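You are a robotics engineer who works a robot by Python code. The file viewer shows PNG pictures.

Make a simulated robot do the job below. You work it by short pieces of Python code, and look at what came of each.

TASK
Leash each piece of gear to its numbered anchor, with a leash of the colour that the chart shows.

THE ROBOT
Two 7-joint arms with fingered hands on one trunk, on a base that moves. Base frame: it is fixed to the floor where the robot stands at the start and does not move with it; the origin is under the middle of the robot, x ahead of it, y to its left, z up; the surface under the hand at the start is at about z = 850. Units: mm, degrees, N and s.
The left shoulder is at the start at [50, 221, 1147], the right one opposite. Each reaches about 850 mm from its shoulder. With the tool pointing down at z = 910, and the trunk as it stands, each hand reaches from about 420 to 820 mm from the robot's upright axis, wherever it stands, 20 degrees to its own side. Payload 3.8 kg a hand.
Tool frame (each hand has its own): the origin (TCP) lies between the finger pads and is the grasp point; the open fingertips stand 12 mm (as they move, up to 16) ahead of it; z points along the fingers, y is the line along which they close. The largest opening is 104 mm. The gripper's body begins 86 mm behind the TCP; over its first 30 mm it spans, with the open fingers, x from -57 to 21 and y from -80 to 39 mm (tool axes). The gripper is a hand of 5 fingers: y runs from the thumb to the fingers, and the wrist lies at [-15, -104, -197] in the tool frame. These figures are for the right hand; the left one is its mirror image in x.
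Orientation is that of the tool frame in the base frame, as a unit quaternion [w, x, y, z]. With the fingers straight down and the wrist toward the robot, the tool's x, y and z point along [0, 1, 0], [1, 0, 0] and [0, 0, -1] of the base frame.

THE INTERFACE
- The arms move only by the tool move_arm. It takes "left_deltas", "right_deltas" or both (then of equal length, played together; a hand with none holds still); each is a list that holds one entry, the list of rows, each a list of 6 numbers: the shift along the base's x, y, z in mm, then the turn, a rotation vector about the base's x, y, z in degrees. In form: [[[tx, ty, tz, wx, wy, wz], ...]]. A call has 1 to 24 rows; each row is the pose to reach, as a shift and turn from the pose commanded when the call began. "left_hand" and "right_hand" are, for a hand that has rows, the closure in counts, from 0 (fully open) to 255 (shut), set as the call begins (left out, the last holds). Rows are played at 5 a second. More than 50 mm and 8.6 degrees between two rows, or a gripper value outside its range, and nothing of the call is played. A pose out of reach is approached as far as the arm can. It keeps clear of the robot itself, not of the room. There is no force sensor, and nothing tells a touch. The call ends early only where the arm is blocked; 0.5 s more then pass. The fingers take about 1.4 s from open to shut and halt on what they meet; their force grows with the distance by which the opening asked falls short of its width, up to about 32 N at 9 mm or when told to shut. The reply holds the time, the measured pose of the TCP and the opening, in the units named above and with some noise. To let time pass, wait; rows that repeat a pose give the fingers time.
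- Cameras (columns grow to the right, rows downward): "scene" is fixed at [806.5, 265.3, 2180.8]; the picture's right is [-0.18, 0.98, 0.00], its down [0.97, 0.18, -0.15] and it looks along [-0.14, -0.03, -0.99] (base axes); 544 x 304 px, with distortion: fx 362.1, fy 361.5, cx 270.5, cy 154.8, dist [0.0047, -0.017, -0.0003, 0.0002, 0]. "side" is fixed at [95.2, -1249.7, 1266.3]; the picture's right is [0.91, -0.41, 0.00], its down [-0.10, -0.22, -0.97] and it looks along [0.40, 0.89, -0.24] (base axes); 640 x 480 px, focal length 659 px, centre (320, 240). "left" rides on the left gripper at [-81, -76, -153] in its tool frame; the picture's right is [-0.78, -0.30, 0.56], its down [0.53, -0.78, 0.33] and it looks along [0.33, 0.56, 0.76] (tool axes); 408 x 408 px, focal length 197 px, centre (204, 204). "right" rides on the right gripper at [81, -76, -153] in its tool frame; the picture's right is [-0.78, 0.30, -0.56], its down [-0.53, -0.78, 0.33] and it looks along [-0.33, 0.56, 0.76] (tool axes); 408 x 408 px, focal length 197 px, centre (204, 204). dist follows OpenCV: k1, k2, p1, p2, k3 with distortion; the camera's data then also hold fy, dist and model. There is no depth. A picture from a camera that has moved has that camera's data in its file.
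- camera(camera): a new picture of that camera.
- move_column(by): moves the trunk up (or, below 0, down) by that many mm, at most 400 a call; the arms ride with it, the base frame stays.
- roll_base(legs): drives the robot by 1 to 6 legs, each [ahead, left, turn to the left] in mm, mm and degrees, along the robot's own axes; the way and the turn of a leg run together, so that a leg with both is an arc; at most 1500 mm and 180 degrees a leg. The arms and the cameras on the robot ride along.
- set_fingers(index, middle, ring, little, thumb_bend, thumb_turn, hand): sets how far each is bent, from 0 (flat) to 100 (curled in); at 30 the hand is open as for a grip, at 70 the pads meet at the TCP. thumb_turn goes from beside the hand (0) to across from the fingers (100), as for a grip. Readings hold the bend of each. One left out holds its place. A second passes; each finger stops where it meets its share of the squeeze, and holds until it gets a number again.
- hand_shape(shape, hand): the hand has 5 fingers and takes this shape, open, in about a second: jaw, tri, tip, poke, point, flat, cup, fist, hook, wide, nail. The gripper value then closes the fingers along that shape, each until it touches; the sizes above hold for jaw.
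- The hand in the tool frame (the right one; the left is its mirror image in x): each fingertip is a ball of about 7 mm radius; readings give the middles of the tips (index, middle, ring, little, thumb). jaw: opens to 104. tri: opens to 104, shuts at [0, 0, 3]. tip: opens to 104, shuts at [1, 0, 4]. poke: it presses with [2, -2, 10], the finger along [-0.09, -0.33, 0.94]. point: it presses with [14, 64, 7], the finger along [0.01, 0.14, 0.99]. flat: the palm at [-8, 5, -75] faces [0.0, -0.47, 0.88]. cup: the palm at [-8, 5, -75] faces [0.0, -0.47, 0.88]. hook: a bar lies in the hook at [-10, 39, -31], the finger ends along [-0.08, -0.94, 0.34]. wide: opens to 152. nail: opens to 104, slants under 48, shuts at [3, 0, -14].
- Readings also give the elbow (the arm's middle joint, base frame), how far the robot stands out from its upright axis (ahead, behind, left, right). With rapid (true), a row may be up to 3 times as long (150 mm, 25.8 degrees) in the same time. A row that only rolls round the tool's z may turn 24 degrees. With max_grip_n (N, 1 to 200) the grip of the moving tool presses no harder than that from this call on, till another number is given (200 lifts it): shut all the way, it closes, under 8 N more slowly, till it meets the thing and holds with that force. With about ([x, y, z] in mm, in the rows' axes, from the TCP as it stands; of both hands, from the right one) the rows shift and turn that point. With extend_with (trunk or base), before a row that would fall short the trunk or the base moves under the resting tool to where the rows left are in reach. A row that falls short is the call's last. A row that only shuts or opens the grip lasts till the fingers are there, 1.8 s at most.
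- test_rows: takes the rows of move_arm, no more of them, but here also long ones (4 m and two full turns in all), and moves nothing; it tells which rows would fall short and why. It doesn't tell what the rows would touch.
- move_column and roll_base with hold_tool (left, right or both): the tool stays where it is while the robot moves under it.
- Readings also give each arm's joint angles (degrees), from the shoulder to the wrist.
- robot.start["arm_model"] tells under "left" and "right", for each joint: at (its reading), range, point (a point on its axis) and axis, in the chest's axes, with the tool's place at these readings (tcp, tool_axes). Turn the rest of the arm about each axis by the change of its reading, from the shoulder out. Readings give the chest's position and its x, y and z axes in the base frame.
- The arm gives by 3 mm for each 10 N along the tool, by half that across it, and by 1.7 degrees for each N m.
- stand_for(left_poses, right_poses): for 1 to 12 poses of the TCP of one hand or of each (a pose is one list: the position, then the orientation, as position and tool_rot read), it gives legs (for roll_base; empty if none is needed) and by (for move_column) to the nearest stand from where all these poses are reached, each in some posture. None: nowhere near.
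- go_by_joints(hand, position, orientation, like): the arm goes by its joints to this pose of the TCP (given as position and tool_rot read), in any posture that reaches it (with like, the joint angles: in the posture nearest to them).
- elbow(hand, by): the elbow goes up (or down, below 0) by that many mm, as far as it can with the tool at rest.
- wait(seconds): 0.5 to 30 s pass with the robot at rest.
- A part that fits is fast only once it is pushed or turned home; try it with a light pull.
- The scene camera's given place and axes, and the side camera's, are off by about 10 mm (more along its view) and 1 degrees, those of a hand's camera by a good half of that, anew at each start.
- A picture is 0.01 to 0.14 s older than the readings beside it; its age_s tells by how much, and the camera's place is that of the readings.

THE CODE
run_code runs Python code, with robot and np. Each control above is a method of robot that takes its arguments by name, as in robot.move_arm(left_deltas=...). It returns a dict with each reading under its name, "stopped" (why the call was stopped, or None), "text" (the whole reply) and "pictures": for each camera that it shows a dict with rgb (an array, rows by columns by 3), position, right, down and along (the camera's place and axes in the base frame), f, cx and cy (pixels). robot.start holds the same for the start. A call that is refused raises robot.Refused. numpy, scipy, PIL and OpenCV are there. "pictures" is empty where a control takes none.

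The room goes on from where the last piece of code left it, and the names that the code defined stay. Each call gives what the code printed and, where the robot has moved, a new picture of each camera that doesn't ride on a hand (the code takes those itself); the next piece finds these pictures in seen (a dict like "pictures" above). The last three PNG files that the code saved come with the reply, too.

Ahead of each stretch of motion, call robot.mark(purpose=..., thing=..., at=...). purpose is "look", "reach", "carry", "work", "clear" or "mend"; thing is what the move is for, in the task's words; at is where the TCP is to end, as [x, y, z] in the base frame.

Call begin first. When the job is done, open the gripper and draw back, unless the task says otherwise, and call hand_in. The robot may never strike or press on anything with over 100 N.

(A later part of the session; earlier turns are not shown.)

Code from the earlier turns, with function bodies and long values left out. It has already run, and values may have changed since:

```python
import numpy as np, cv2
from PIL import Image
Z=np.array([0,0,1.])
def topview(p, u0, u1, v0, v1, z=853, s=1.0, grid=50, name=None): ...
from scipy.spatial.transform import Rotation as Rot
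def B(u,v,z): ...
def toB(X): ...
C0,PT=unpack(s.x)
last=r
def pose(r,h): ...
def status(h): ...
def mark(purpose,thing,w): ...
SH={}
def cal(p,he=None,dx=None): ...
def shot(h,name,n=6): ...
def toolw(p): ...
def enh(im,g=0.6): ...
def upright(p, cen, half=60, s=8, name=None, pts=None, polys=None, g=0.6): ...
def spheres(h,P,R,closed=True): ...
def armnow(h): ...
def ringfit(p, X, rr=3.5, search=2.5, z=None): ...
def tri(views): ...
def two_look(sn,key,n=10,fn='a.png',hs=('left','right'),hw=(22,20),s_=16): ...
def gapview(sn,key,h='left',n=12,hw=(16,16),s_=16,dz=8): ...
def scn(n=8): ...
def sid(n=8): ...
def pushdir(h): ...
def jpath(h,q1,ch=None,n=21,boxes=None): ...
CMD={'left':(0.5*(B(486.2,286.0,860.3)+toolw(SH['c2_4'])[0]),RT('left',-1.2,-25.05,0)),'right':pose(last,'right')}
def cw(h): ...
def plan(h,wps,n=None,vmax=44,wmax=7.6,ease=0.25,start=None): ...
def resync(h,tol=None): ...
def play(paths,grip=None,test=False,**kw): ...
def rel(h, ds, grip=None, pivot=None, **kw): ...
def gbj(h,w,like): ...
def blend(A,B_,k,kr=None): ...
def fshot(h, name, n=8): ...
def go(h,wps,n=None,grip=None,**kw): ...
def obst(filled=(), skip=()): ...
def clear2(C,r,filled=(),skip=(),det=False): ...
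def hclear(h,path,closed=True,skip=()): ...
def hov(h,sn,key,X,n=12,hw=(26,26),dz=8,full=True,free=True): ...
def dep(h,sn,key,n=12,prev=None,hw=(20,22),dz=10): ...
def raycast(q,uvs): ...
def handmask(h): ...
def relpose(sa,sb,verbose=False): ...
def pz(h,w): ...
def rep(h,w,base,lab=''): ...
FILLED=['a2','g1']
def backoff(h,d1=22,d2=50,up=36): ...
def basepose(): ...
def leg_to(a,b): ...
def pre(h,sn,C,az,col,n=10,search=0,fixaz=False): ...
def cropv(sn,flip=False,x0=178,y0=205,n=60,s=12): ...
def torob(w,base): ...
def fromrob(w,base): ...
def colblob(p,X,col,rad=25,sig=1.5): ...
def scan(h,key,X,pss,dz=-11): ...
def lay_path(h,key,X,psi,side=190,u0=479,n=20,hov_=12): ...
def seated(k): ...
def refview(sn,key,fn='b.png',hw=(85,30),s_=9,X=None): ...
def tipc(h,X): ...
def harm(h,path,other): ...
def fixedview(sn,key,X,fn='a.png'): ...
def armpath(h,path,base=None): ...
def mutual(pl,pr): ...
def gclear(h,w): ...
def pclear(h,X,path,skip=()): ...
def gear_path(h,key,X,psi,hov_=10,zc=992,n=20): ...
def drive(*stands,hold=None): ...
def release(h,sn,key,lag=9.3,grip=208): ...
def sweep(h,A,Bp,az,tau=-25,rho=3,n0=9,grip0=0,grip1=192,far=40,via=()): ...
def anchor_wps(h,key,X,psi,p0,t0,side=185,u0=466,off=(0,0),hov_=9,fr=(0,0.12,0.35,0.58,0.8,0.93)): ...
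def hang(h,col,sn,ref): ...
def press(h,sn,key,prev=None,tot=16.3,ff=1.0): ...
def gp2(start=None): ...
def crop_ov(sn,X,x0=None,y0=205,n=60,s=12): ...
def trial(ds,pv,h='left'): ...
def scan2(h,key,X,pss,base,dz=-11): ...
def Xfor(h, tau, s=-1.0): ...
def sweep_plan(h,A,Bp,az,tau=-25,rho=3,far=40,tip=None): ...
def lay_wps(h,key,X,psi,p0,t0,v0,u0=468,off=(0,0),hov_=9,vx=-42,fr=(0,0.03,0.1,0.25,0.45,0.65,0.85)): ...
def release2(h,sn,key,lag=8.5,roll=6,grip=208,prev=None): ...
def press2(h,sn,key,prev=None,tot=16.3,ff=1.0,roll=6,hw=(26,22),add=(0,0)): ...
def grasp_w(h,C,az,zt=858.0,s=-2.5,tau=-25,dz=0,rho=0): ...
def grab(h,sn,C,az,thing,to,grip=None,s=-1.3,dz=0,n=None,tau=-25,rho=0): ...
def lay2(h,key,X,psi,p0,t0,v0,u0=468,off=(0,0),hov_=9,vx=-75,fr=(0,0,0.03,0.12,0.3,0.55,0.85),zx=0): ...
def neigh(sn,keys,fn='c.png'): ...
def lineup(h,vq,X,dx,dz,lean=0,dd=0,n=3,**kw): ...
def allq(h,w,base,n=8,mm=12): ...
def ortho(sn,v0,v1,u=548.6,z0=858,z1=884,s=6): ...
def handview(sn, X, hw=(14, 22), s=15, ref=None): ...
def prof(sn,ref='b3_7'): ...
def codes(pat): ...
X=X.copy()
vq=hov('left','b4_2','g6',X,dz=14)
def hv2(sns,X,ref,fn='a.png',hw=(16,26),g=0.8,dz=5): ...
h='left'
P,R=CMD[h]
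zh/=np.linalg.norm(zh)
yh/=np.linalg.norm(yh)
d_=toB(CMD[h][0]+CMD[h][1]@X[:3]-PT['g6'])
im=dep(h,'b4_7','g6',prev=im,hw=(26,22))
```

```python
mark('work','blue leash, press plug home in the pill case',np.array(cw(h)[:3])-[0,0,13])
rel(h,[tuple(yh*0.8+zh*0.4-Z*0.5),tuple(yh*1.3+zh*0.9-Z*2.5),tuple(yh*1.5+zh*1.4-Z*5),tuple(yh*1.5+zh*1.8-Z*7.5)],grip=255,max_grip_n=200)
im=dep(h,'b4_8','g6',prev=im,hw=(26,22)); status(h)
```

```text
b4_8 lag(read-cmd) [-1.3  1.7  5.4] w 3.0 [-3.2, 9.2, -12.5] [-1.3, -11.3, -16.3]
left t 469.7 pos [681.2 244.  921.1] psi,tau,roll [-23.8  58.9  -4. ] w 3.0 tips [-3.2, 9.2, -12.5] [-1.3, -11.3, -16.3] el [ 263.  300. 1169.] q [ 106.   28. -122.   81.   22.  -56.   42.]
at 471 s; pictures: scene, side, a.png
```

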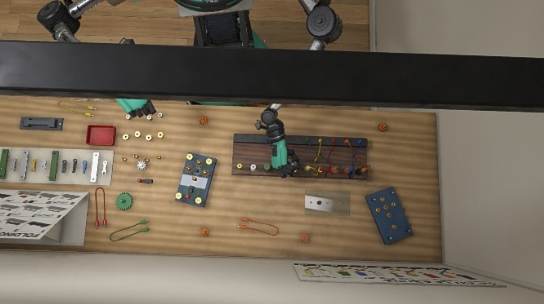

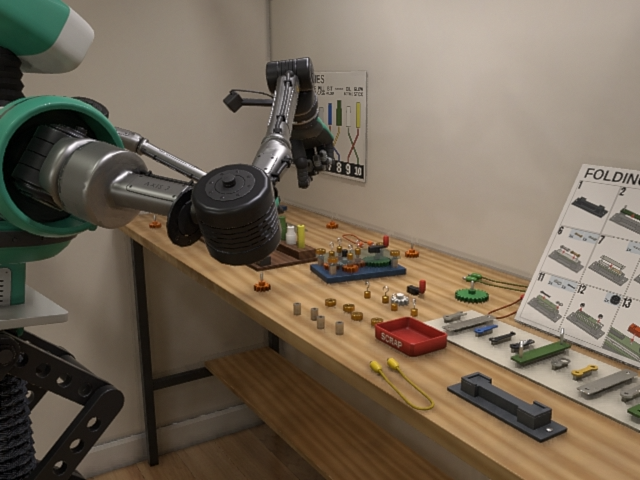

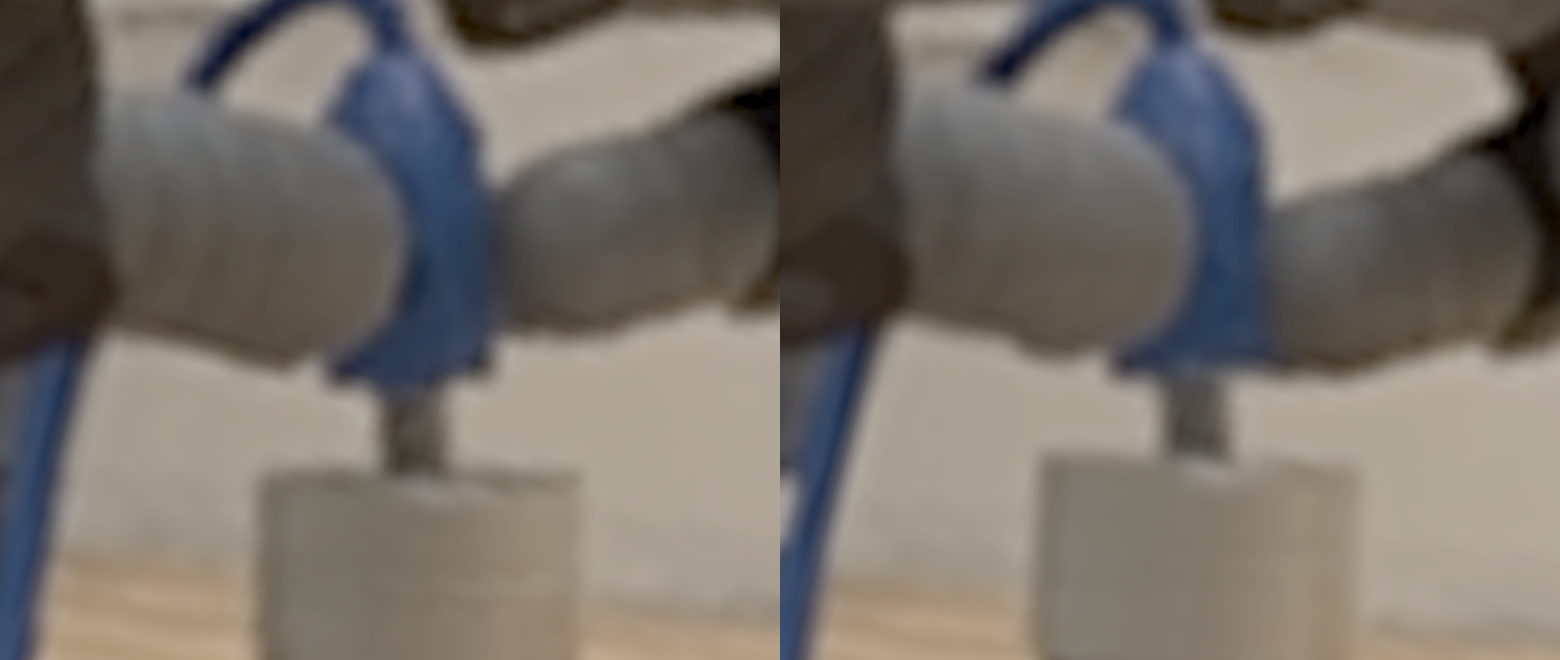

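```python
shot(h,'b4_8',32)
ims=[]
for sn in ('b4_2','b4_6','b4_7','b4_8'):
    q=cal(SH[sn]); i_,v_=upright(q,PT['g6']-Z*4,(17,36),12,None,None,None,g=0.6); i_=i_.copy(); print(sn,toB(q['position']-PT['g6']).round(1))
    for x in (84,204,324):
        for y in range(0,i_.shape[0],10): cv2.circle(i_,(x,y),0,(0,255,255),1)
    ims.append(i_)
Image.fromarray(np.hstack(ims)).save('a.png')
ims=[]
for sn in ('g2_4','g2_5','g2_6','g2_9','g2_10','g2_11'):
    q=cal(SH[sn]); i_,v_=upright(q,PT['g3']+Z*8,(15,24),9,None,None,None,g=0.5); ims.append(i_)
Image.fromarray(np.hstack(ims)).save('b.png')
```

```text
b4_2 [-135.7 -117.2   36.4]
b4_6 [-136.7 -119.1   16.7]
b4_7 [-135.6 -118.9   16.5]
b4_8 [-134.  -117.8   13.5]
at 471 s; pictures: a.png, b.png
```

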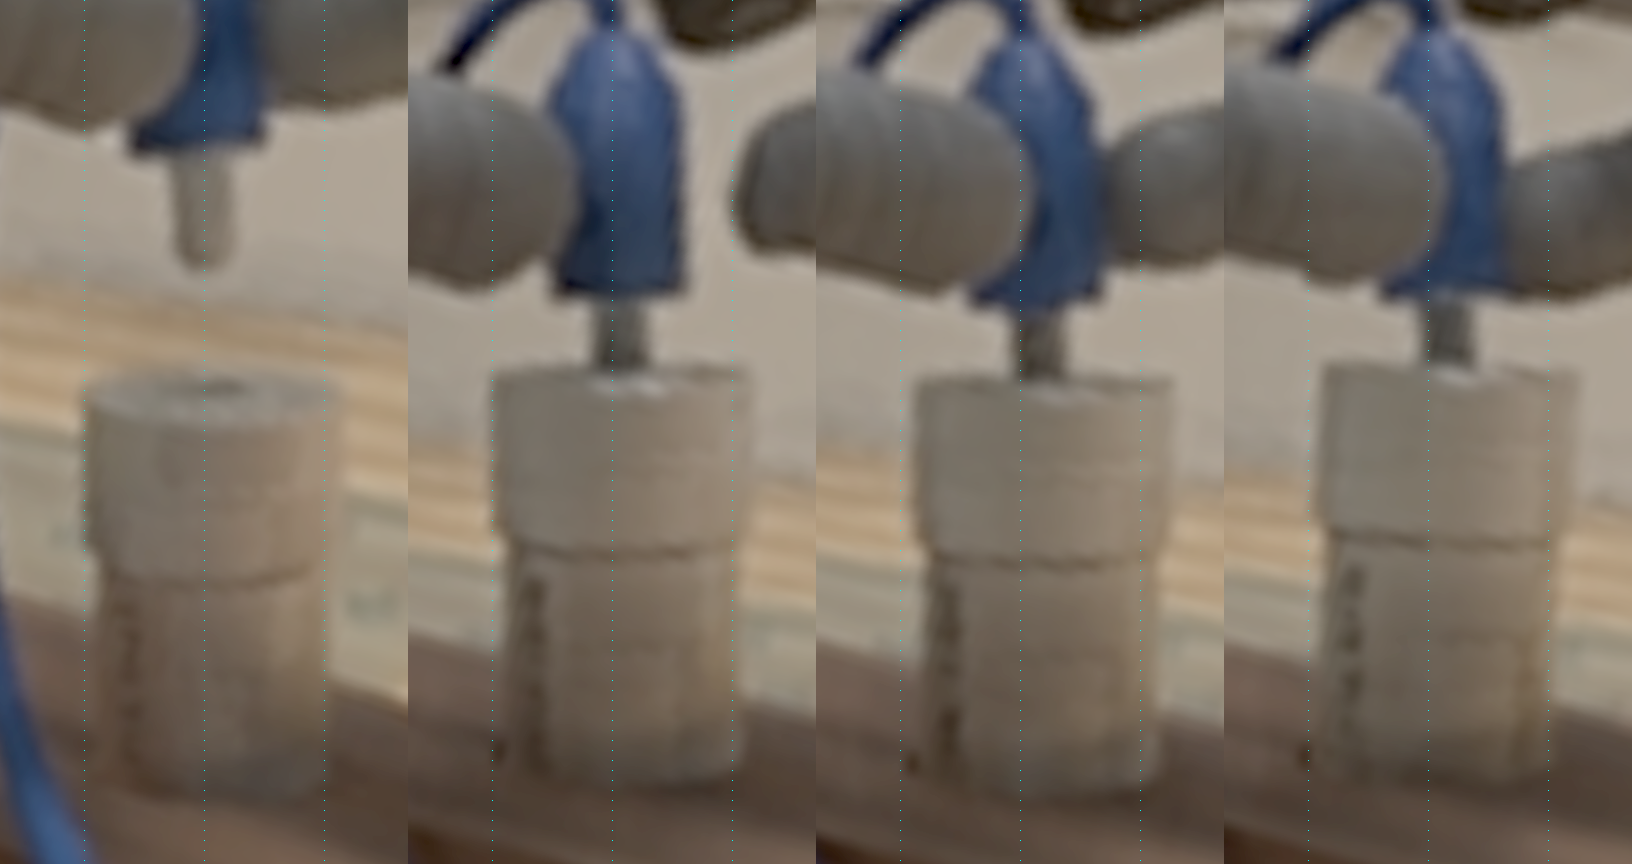

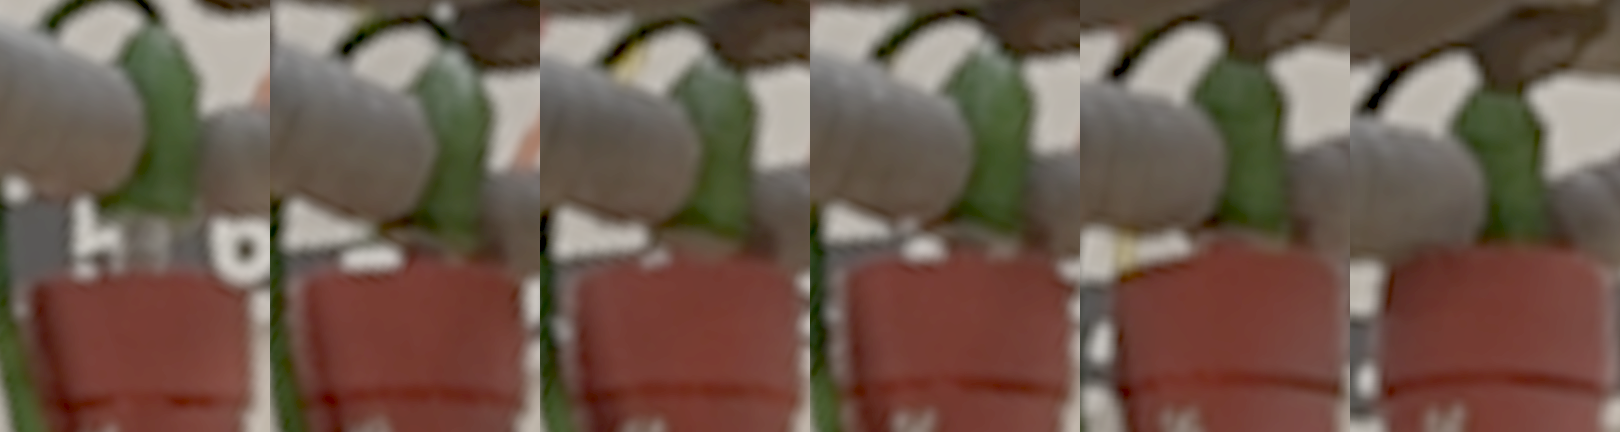

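```python
a_=vq['along']*[1,1,0]; a_/=np.linalg.norm(a_); a_=toB(a_); r_=toB(vq['right'])
mark('mend','blue leash, straighten plug in the pill case',np.array(cw(h)[:3])+[0,0,2])
pv=CMD[h][0]+CMD[h][1]@X[:3]-Z*14
sh=-r_*1.7-a_*2.2; ro=a_*4.0-r_*1.5
rel(h,[tuple(sh*0.5+Z*2.5)+tuple(ro*0.4),tuple(sh+Z*3)+tuple(ro),tuple(sh+Z*1.5)+tuple(ro)],pivot=pv)
def gv(sns,key,fn='a.png',dz=-2):
    ims=[]
    for sn in sns:
        q=cal(SH[sn]); i_,v_=upright(q,PT[key]+Z*dz,(17,36),12,None,None,None,g=0.6); i_=i_.copy()
        for x in (84,204,324):
            for y in range(0,i_.shape[0],10): cv2.circle(i_,(x,y),0,(0,255,255),1)
        ims.append(i_)
    Image.fromarray(np.hstack(ims)).save(fn)
im=dep(h,'b4_9','g6',n=24,prev=im,hw=(26,22)); gv(('b4_6','b4_8','b4_9'),'g6','b.png')
```

```text
b4_9 lag(read-cmd) [-1.6  1.6  3.3] w 2.3 [-4.8, 7.8, -13.4] [-0.8, -10.9, -15.0]
at 472 s; pictures: scene, side, a.png, b.png
```

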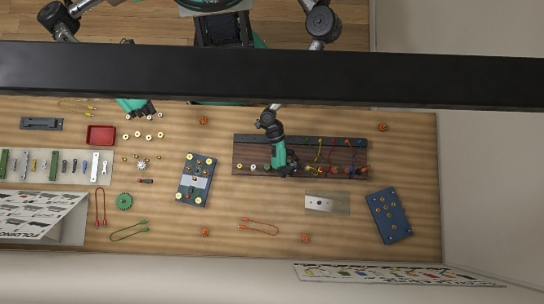

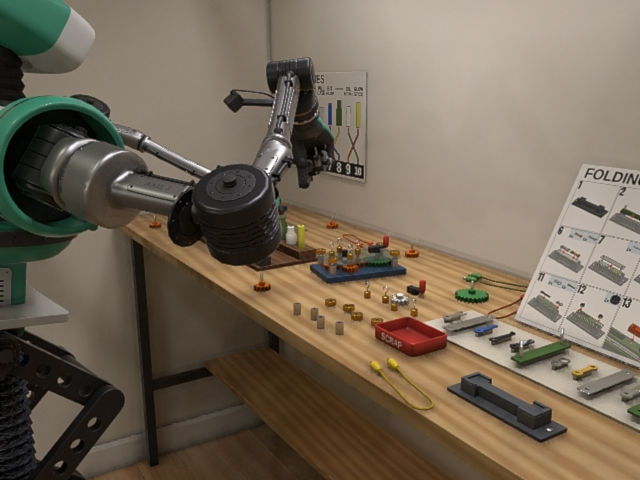

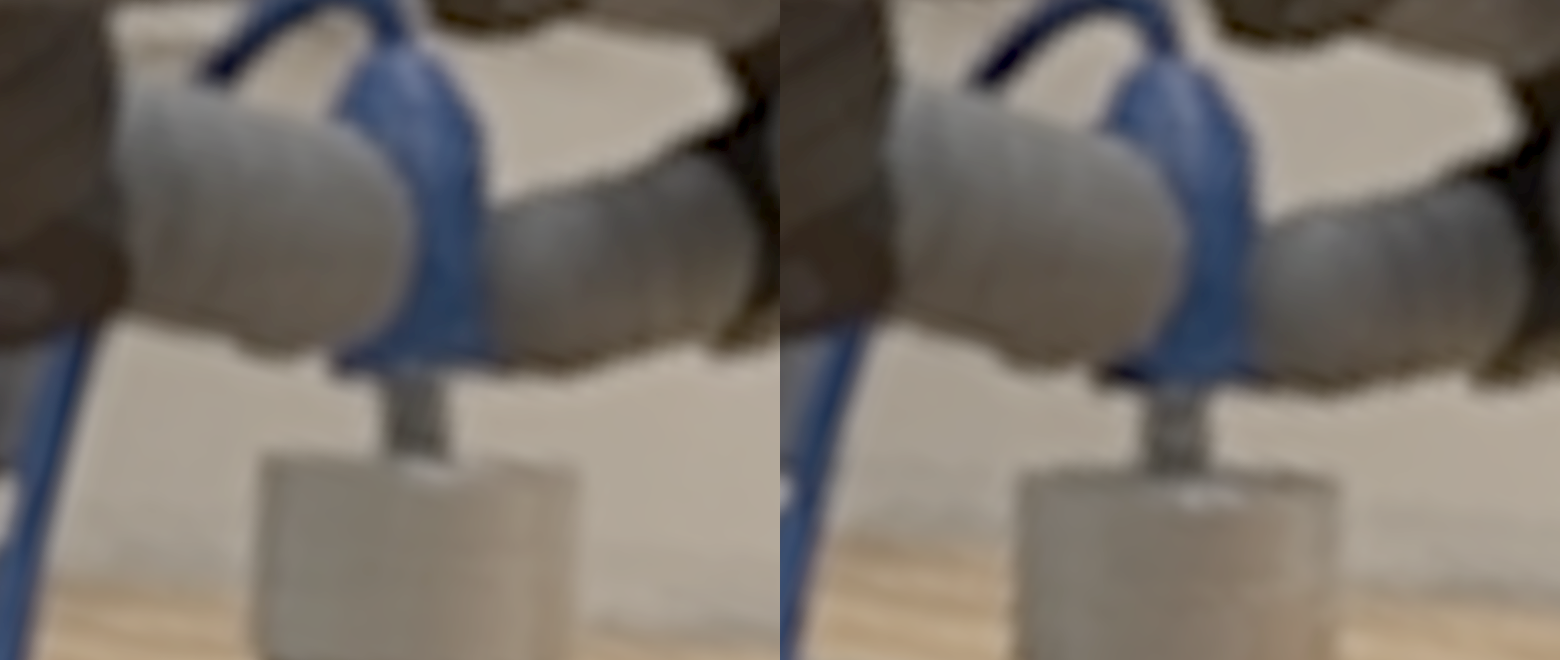

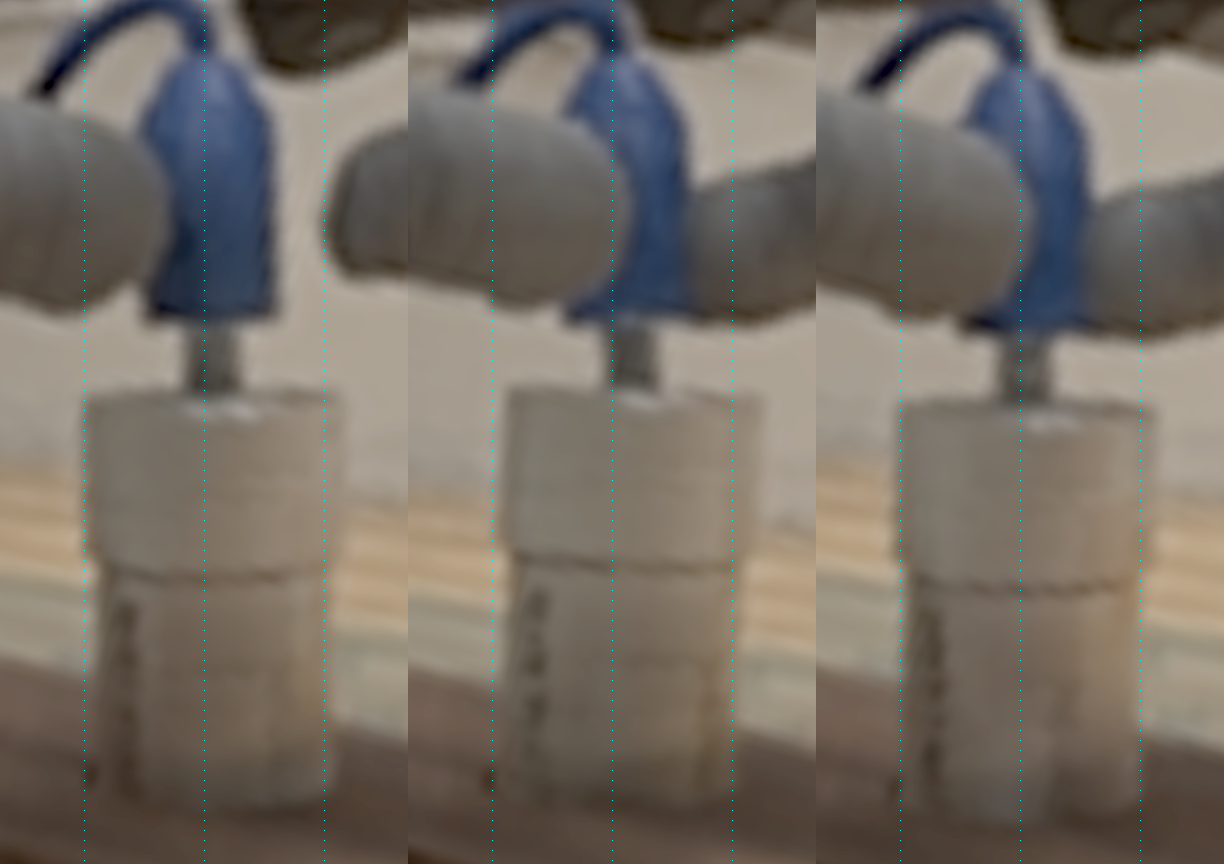

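```python
mark('work','blue leash, press plug home in the pill case',np.array(cw(h)[:3])-[0,0,10])
pv=CMD[h][0]+CMD[h][1]@X[:3]-Z*12
rel(h,[tuple(-r_*0.2-Z*2)+tuple(a_*0.7),tuple(-r_*0.4-Z*4)+tuple(a_*1.4),tuple(-r_*0.5+a_*0.3-Z*6)+tuple(a_*1.4)],pivot=pv)
im=dep(h,'b4_10','g6',n=24,prev=im,hw=(26,22)); gv(('b4_6','b4_9','b4_10'),'g6','b.png')
```

```text
b4_10 lag(read-cmd) [-2.   1.4  8.8] w 2.4 [-4.8, 7.8, -13.4] [0.0, -11.1, -15.5]
at 473 s; pictures: scene, side, a.png, b.png
```

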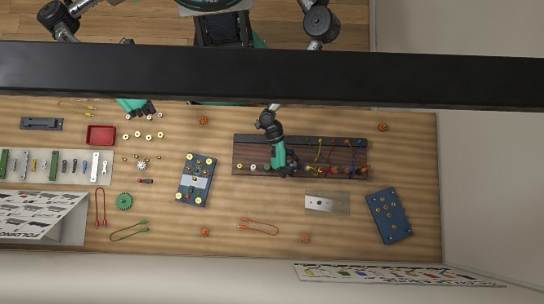

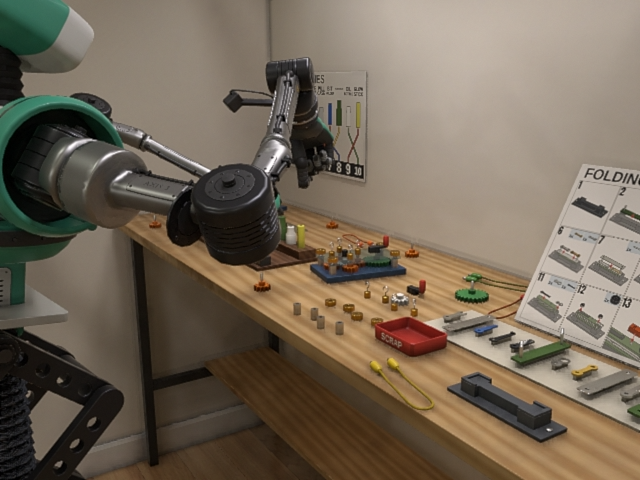

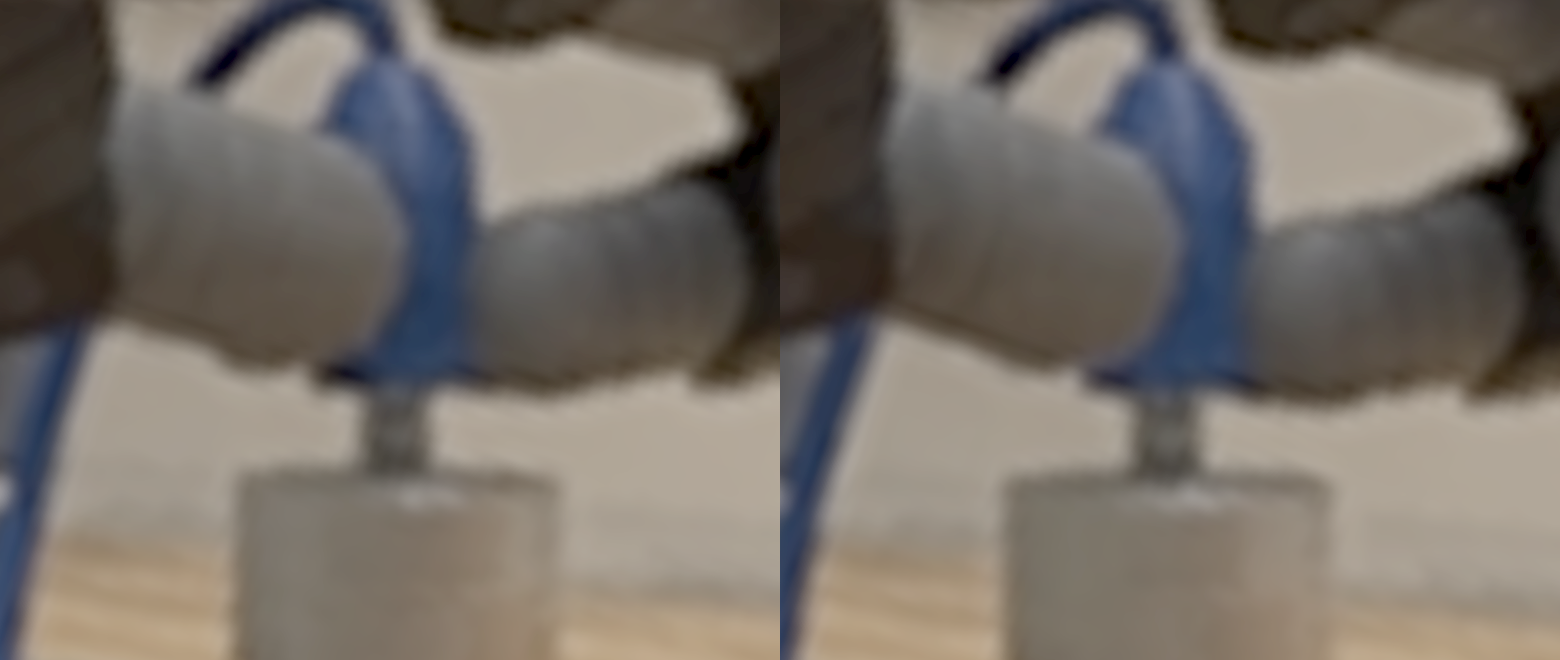

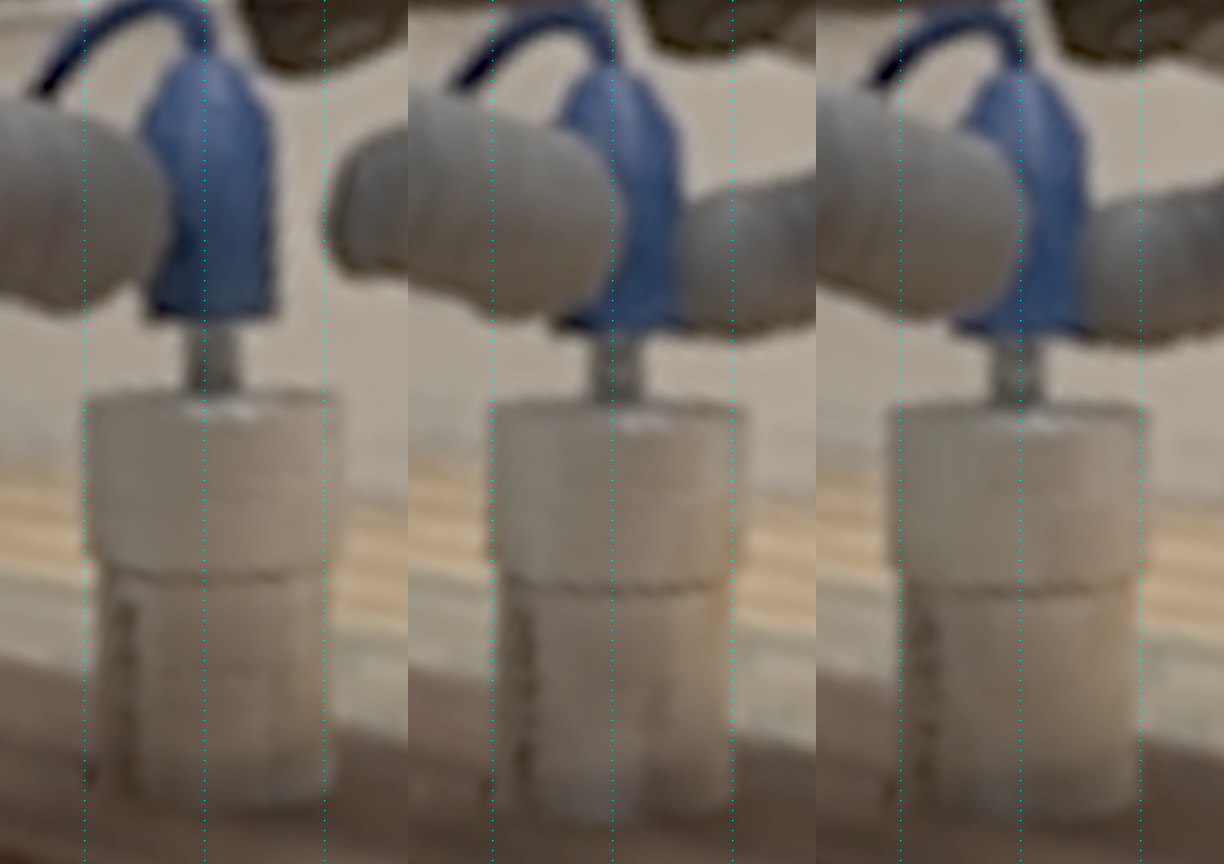

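```python
P,R=pose(last,h); C_,rr=spheres(h,P,R); print(clear2(C_,rr,FILLED,('g6',),True)); print(last['left_fingertips'])
for t in last['left_fingertips']: print(toB(P+R@np.array(t)-PT['g6']).round(1))
ims=[upright(cal(SH[sn]),PT['g6']+Z*15+B(10,-20,0),(95,60),8,None,None,None,g=0.5)[0] for sn in('b4_6','b4_10')]
Image.fromarray(ims[0]).save('a.png'); Image.fromarray(ims[1]).save('b.png')
S=scn(24); Image.fromarray(enh(topview(S,560,760,60,340,925,4,50),0.7)).save('c.png')
```

```text
(np.float64(7.7), 2, [673.0, 138.0, 936.0, 14.0], np.float64(32.2))
[[-4.8, 7.8, -13.4], [7.9, -2.6, -58.1], [25.1, -5.3, -65.7], [36.3, -5.9, -70.9], [0.0, -11.1, -15.5]]
[ 6.4 -7.1 10.1]
[-15.5 -32.6  43.8]
[-16.7 -29.8  62.6]
[-16.6 -28.6  74.9]
[-10.5   1.1  15.7]
at 473 s; pictures: a.png, b.png, c.png
```

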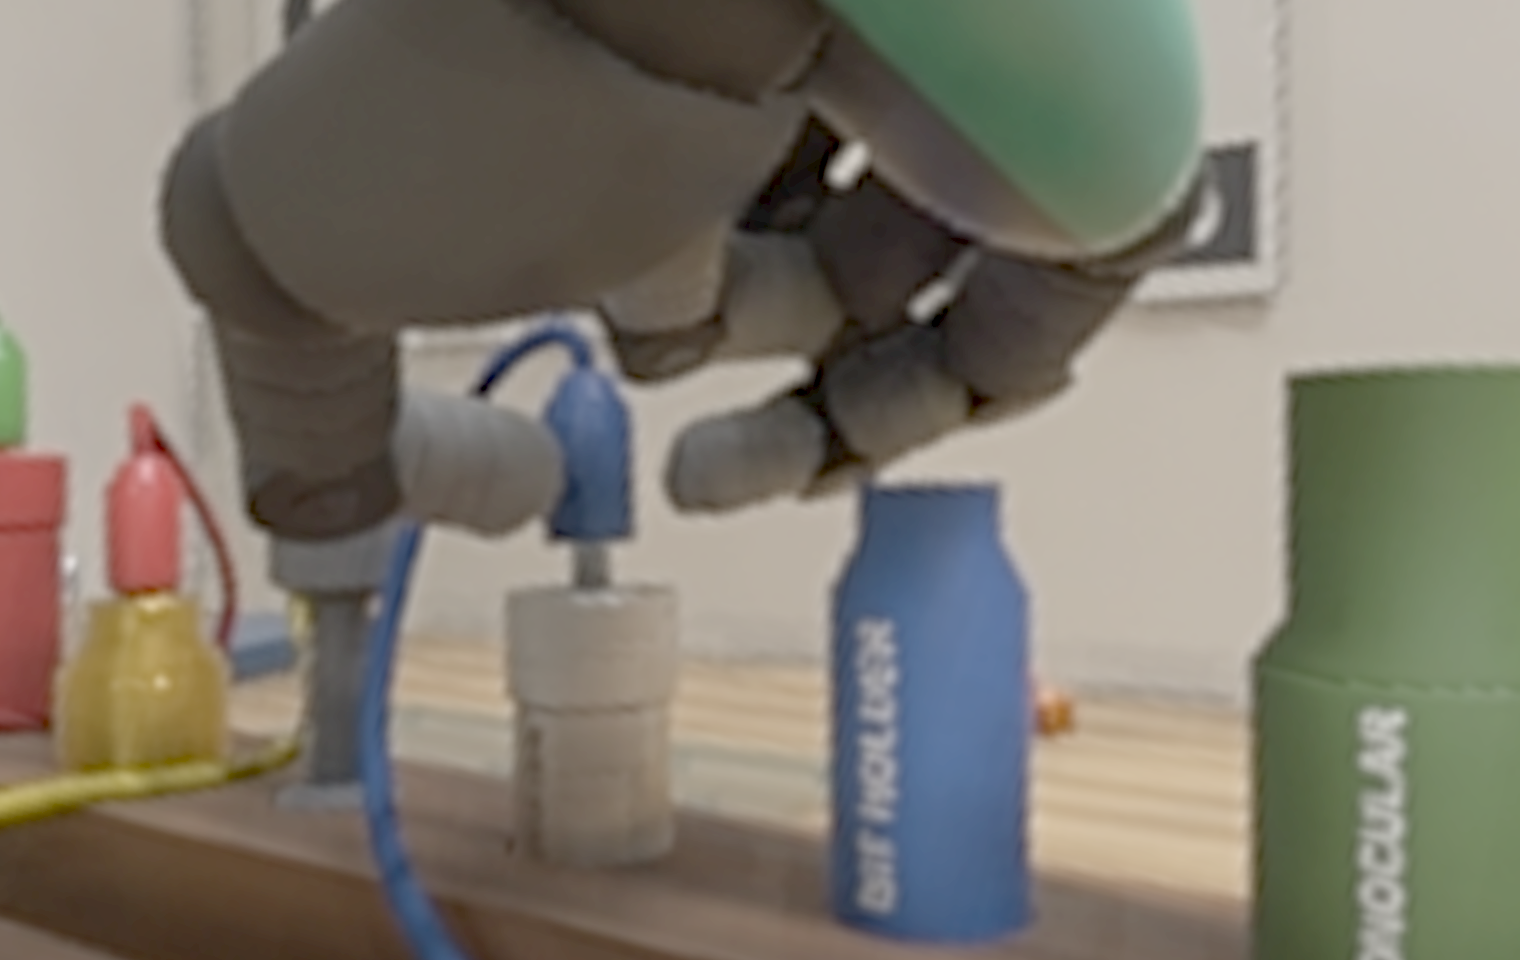

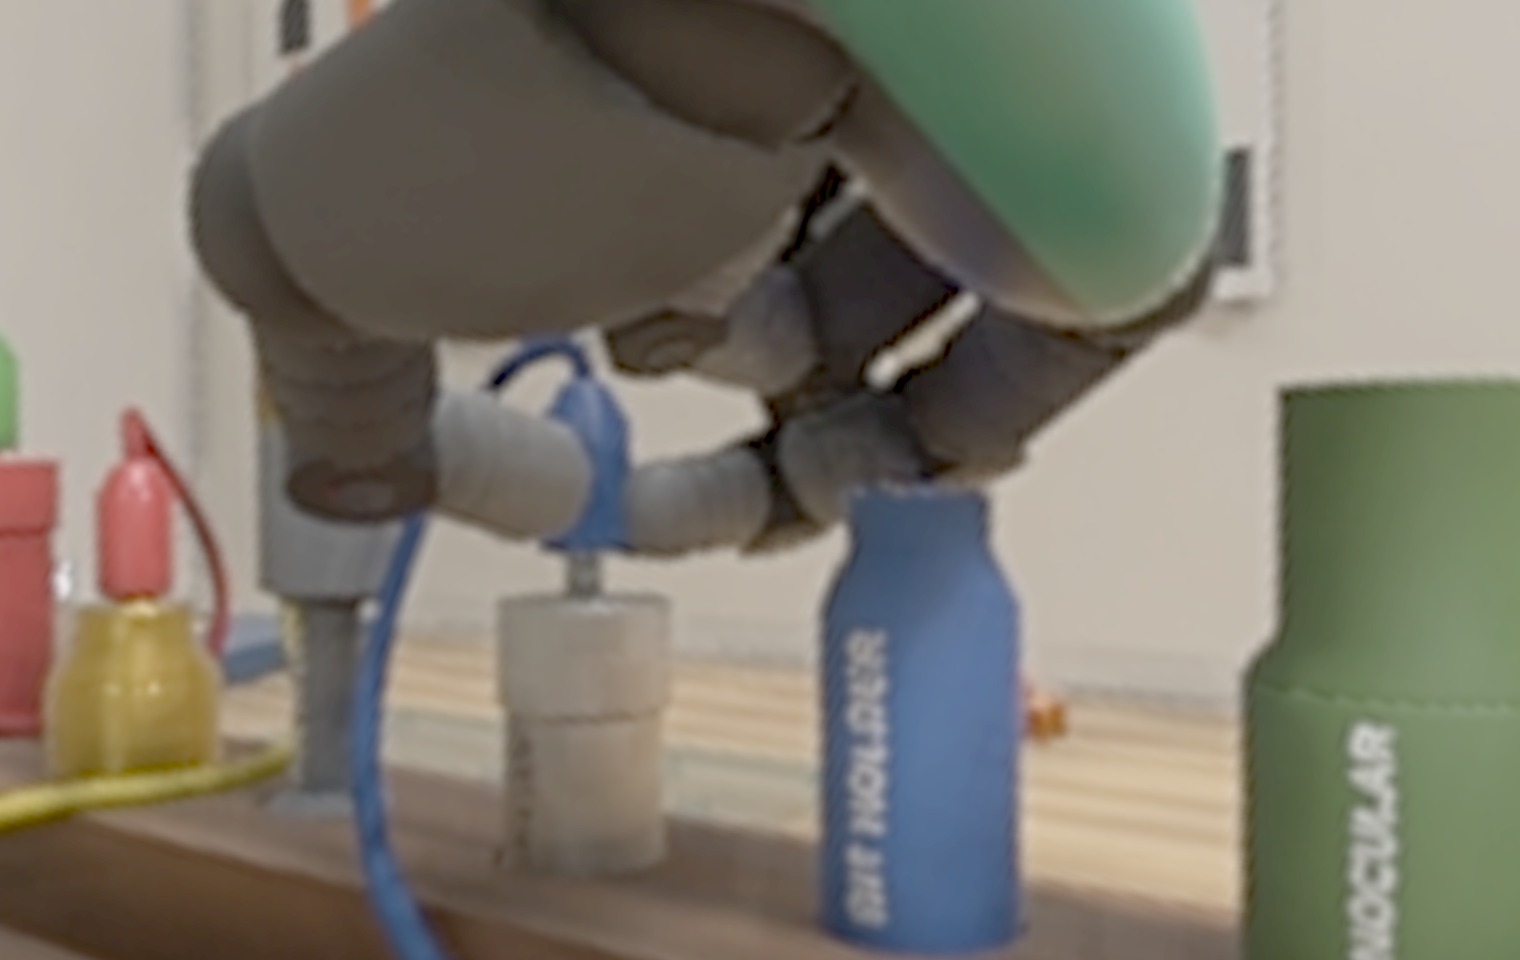

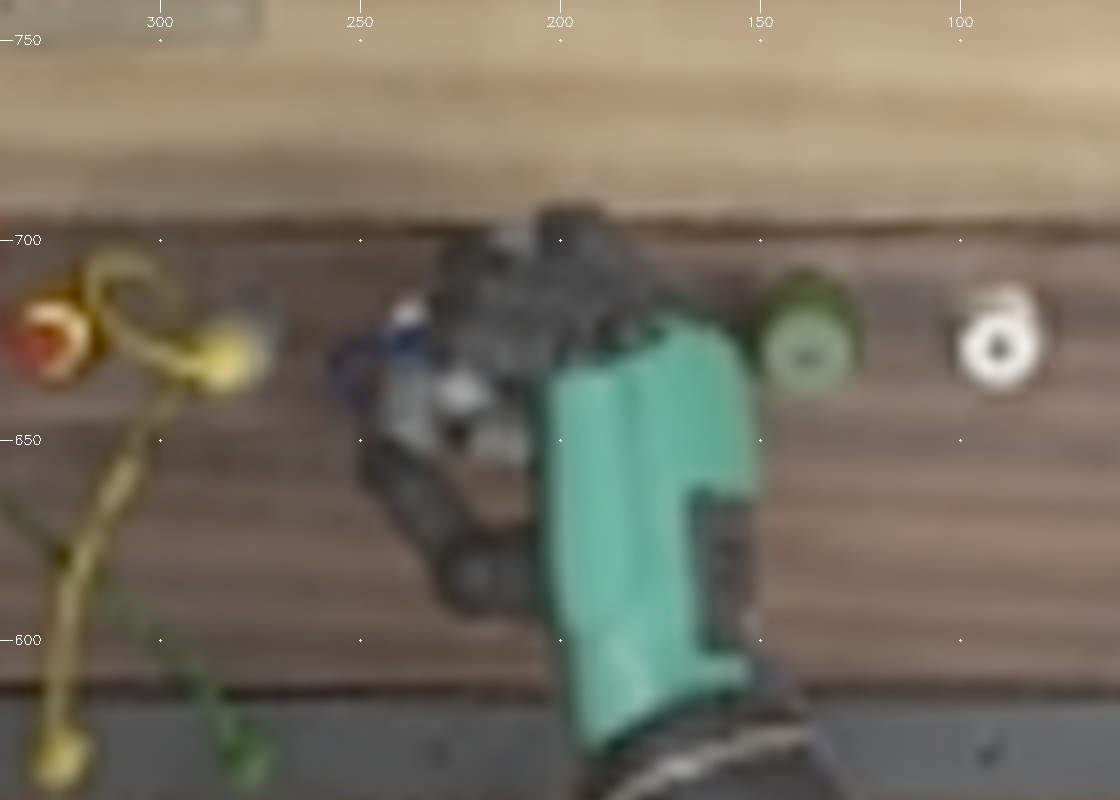

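```python
status(h); print(np.round(cw(h),1))
print('rot lag',toB(np.degrees(Rot.from_matrix(toolw(SH['b4_10'])[1]@CMD[h][1].T).as_rotvec())).round(2))
print(last['text'][:1500])
ims=[]
for sn,key in [('r2_4','g4'),('r2_5','g4'),('r2_6','g4'),('r2_7','g4'),('y2_4','g5')]:
    q=cal(SH[sn]); i_,v_=upright(q,PT[key]+Z*4,(14,26),11,None,None,None,g=0.5); ims.append(i_); print(sn,SH[sn]['read']['left_fingertips'][4],SH[sn]['read']['left_fingertips'][0],toB(toolw(SH[sn])[0]-PT[key]).round(1))
Image.fromarray(np.hstack(ims)).save('a.png')
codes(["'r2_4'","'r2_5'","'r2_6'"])
```

```text
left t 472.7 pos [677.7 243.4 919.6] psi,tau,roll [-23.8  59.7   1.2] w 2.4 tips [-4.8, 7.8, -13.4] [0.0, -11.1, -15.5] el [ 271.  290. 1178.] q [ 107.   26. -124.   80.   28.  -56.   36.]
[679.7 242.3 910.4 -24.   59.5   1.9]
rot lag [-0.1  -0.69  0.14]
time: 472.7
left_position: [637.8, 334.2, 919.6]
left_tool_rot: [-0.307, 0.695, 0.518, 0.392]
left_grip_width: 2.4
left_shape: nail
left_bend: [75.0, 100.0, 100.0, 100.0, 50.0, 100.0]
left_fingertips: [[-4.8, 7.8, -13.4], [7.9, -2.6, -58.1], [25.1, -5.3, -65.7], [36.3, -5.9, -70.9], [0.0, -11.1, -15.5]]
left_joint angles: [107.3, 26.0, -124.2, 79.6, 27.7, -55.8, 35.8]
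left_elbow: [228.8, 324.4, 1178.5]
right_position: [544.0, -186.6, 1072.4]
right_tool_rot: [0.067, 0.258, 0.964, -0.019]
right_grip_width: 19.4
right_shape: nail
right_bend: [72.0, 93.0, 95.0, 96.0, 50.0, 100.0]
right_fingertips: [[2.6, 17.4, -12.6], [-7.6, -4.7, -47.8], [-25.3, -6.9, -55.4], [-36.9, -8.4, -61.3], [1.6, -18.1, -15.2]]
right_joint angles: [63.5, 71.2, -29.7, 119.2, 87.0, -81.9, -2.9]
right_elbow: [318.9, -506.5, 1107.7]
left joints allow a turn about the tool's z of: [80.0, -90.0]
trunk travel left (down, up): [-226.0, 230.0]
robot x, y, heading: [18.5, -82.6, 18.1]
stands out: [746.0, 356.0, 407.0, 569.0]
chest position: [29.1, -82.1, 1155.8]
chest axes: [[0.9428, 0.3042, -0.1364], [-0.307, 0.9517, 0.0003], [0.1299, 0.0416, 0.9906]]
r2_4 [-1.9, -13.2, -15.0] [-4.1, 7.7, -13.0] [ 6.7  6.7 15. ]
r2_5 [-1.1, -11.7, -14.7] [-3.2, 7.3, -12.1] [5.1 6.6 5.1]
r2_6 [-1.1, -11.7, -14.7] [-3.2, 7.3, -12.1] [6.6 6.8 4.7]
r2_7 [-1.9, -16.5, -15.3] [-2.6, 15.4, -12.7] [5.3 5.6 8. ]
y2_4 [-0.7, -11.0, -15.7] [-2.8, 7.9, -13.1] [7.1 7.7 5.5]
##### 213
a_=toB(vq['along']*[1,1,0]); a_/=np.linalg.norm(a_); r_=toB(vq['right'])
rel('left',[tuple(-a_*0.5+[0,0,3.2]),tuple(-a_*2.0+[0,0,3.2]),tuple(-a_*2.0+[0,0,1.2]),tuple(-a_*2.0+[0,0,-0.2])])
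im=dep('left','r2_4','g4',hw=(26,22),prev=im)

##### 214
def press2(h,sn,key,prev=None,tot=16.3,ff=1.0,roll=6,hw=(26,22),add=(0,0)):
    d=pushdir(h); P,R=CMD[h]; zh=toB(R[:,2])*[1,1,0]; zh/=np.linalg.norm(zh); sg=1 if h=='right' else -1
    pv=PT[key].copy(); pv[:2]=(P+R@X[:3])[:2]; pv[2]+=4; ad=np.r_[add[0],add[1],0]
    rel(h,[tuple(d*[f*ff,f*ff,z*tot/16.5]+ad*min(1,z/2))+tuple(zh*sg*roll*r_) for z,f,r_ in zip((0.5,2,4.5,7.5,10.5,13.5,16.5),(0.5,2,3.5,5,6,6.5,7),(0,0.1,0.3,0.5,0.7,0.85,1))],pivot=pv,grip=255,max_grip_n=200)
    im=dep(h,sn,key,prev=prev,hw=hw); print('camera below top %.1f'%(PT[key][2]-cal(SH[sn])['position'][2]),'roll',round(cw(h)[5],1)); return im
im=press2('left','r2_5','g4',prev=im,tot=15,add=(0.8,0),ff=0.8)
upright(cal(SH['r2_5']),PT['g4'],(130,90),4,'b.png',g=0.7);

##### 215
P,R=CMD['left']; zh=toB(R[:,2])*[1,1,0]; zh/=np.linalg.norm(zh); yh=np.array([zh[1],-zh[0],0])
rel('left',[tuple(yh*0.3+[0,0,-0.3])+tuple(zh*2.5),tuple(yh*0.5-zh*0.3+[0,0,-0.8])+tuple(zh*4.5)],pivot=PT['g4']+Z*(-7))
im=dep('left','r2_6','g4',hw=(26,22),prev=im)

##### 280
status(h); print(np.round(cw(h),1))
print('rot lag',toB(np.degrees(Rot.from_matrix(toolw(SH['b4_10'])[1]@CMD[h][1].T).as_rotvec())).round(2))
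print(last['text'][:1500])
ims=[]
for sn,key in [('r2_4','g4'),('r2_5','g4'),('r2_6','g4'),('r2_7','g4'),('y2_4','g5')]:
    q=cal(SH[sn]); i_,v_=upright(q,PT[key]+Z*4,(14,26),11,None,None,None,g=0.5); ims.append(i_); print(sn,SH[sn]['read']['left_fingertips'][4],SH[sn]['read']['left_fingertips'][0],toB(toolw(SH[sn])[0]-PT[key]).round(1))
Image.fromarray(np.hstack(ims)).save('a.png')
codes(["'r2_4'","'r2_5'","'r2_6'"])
at 473 s; pictures: a.png
```

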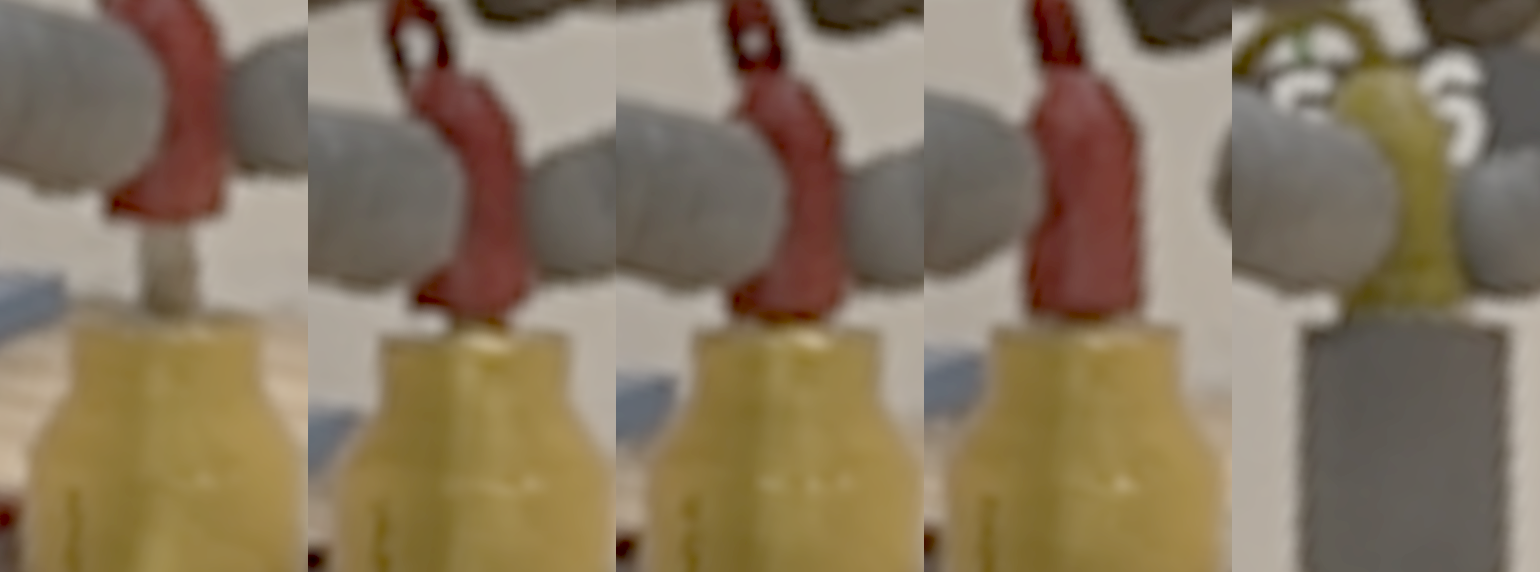

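```python
mark('mend','blue leash, rock plug home in the pill case',np.array(cw(h)[:3]))
P,R=CMD[h]; Xp=P+R@X[:3]; pv=Xp-Z*11.5; print(toB(pose(last,h)[0]+pose(last,h)[1]@X[:3]-PT['g6']).round(1))
rel(h,[tuple(Z*0.3)+tuple(-r_*2),tuple(Z*0.5)+tuple(-r_*4),tuple(Z*0.5)+tuple(-r_*6)],pivot=pv)
im=dep(h,'b4_11','g6',n=24,prev=im,hw=(26,22)); gv(('b4_6','b4_10','b4_11'),'g6','b.png')
```

```text
[-0.7 -1.  11.2]
b4_11 lag(read-cmd) [-0.2  0.5  8.3] w 2.5 [-4.8, 7.8, -13.4] [-0.4, -11.2, -14.4]
at 474 s; pictures: scene, side, a.png, b.png
```

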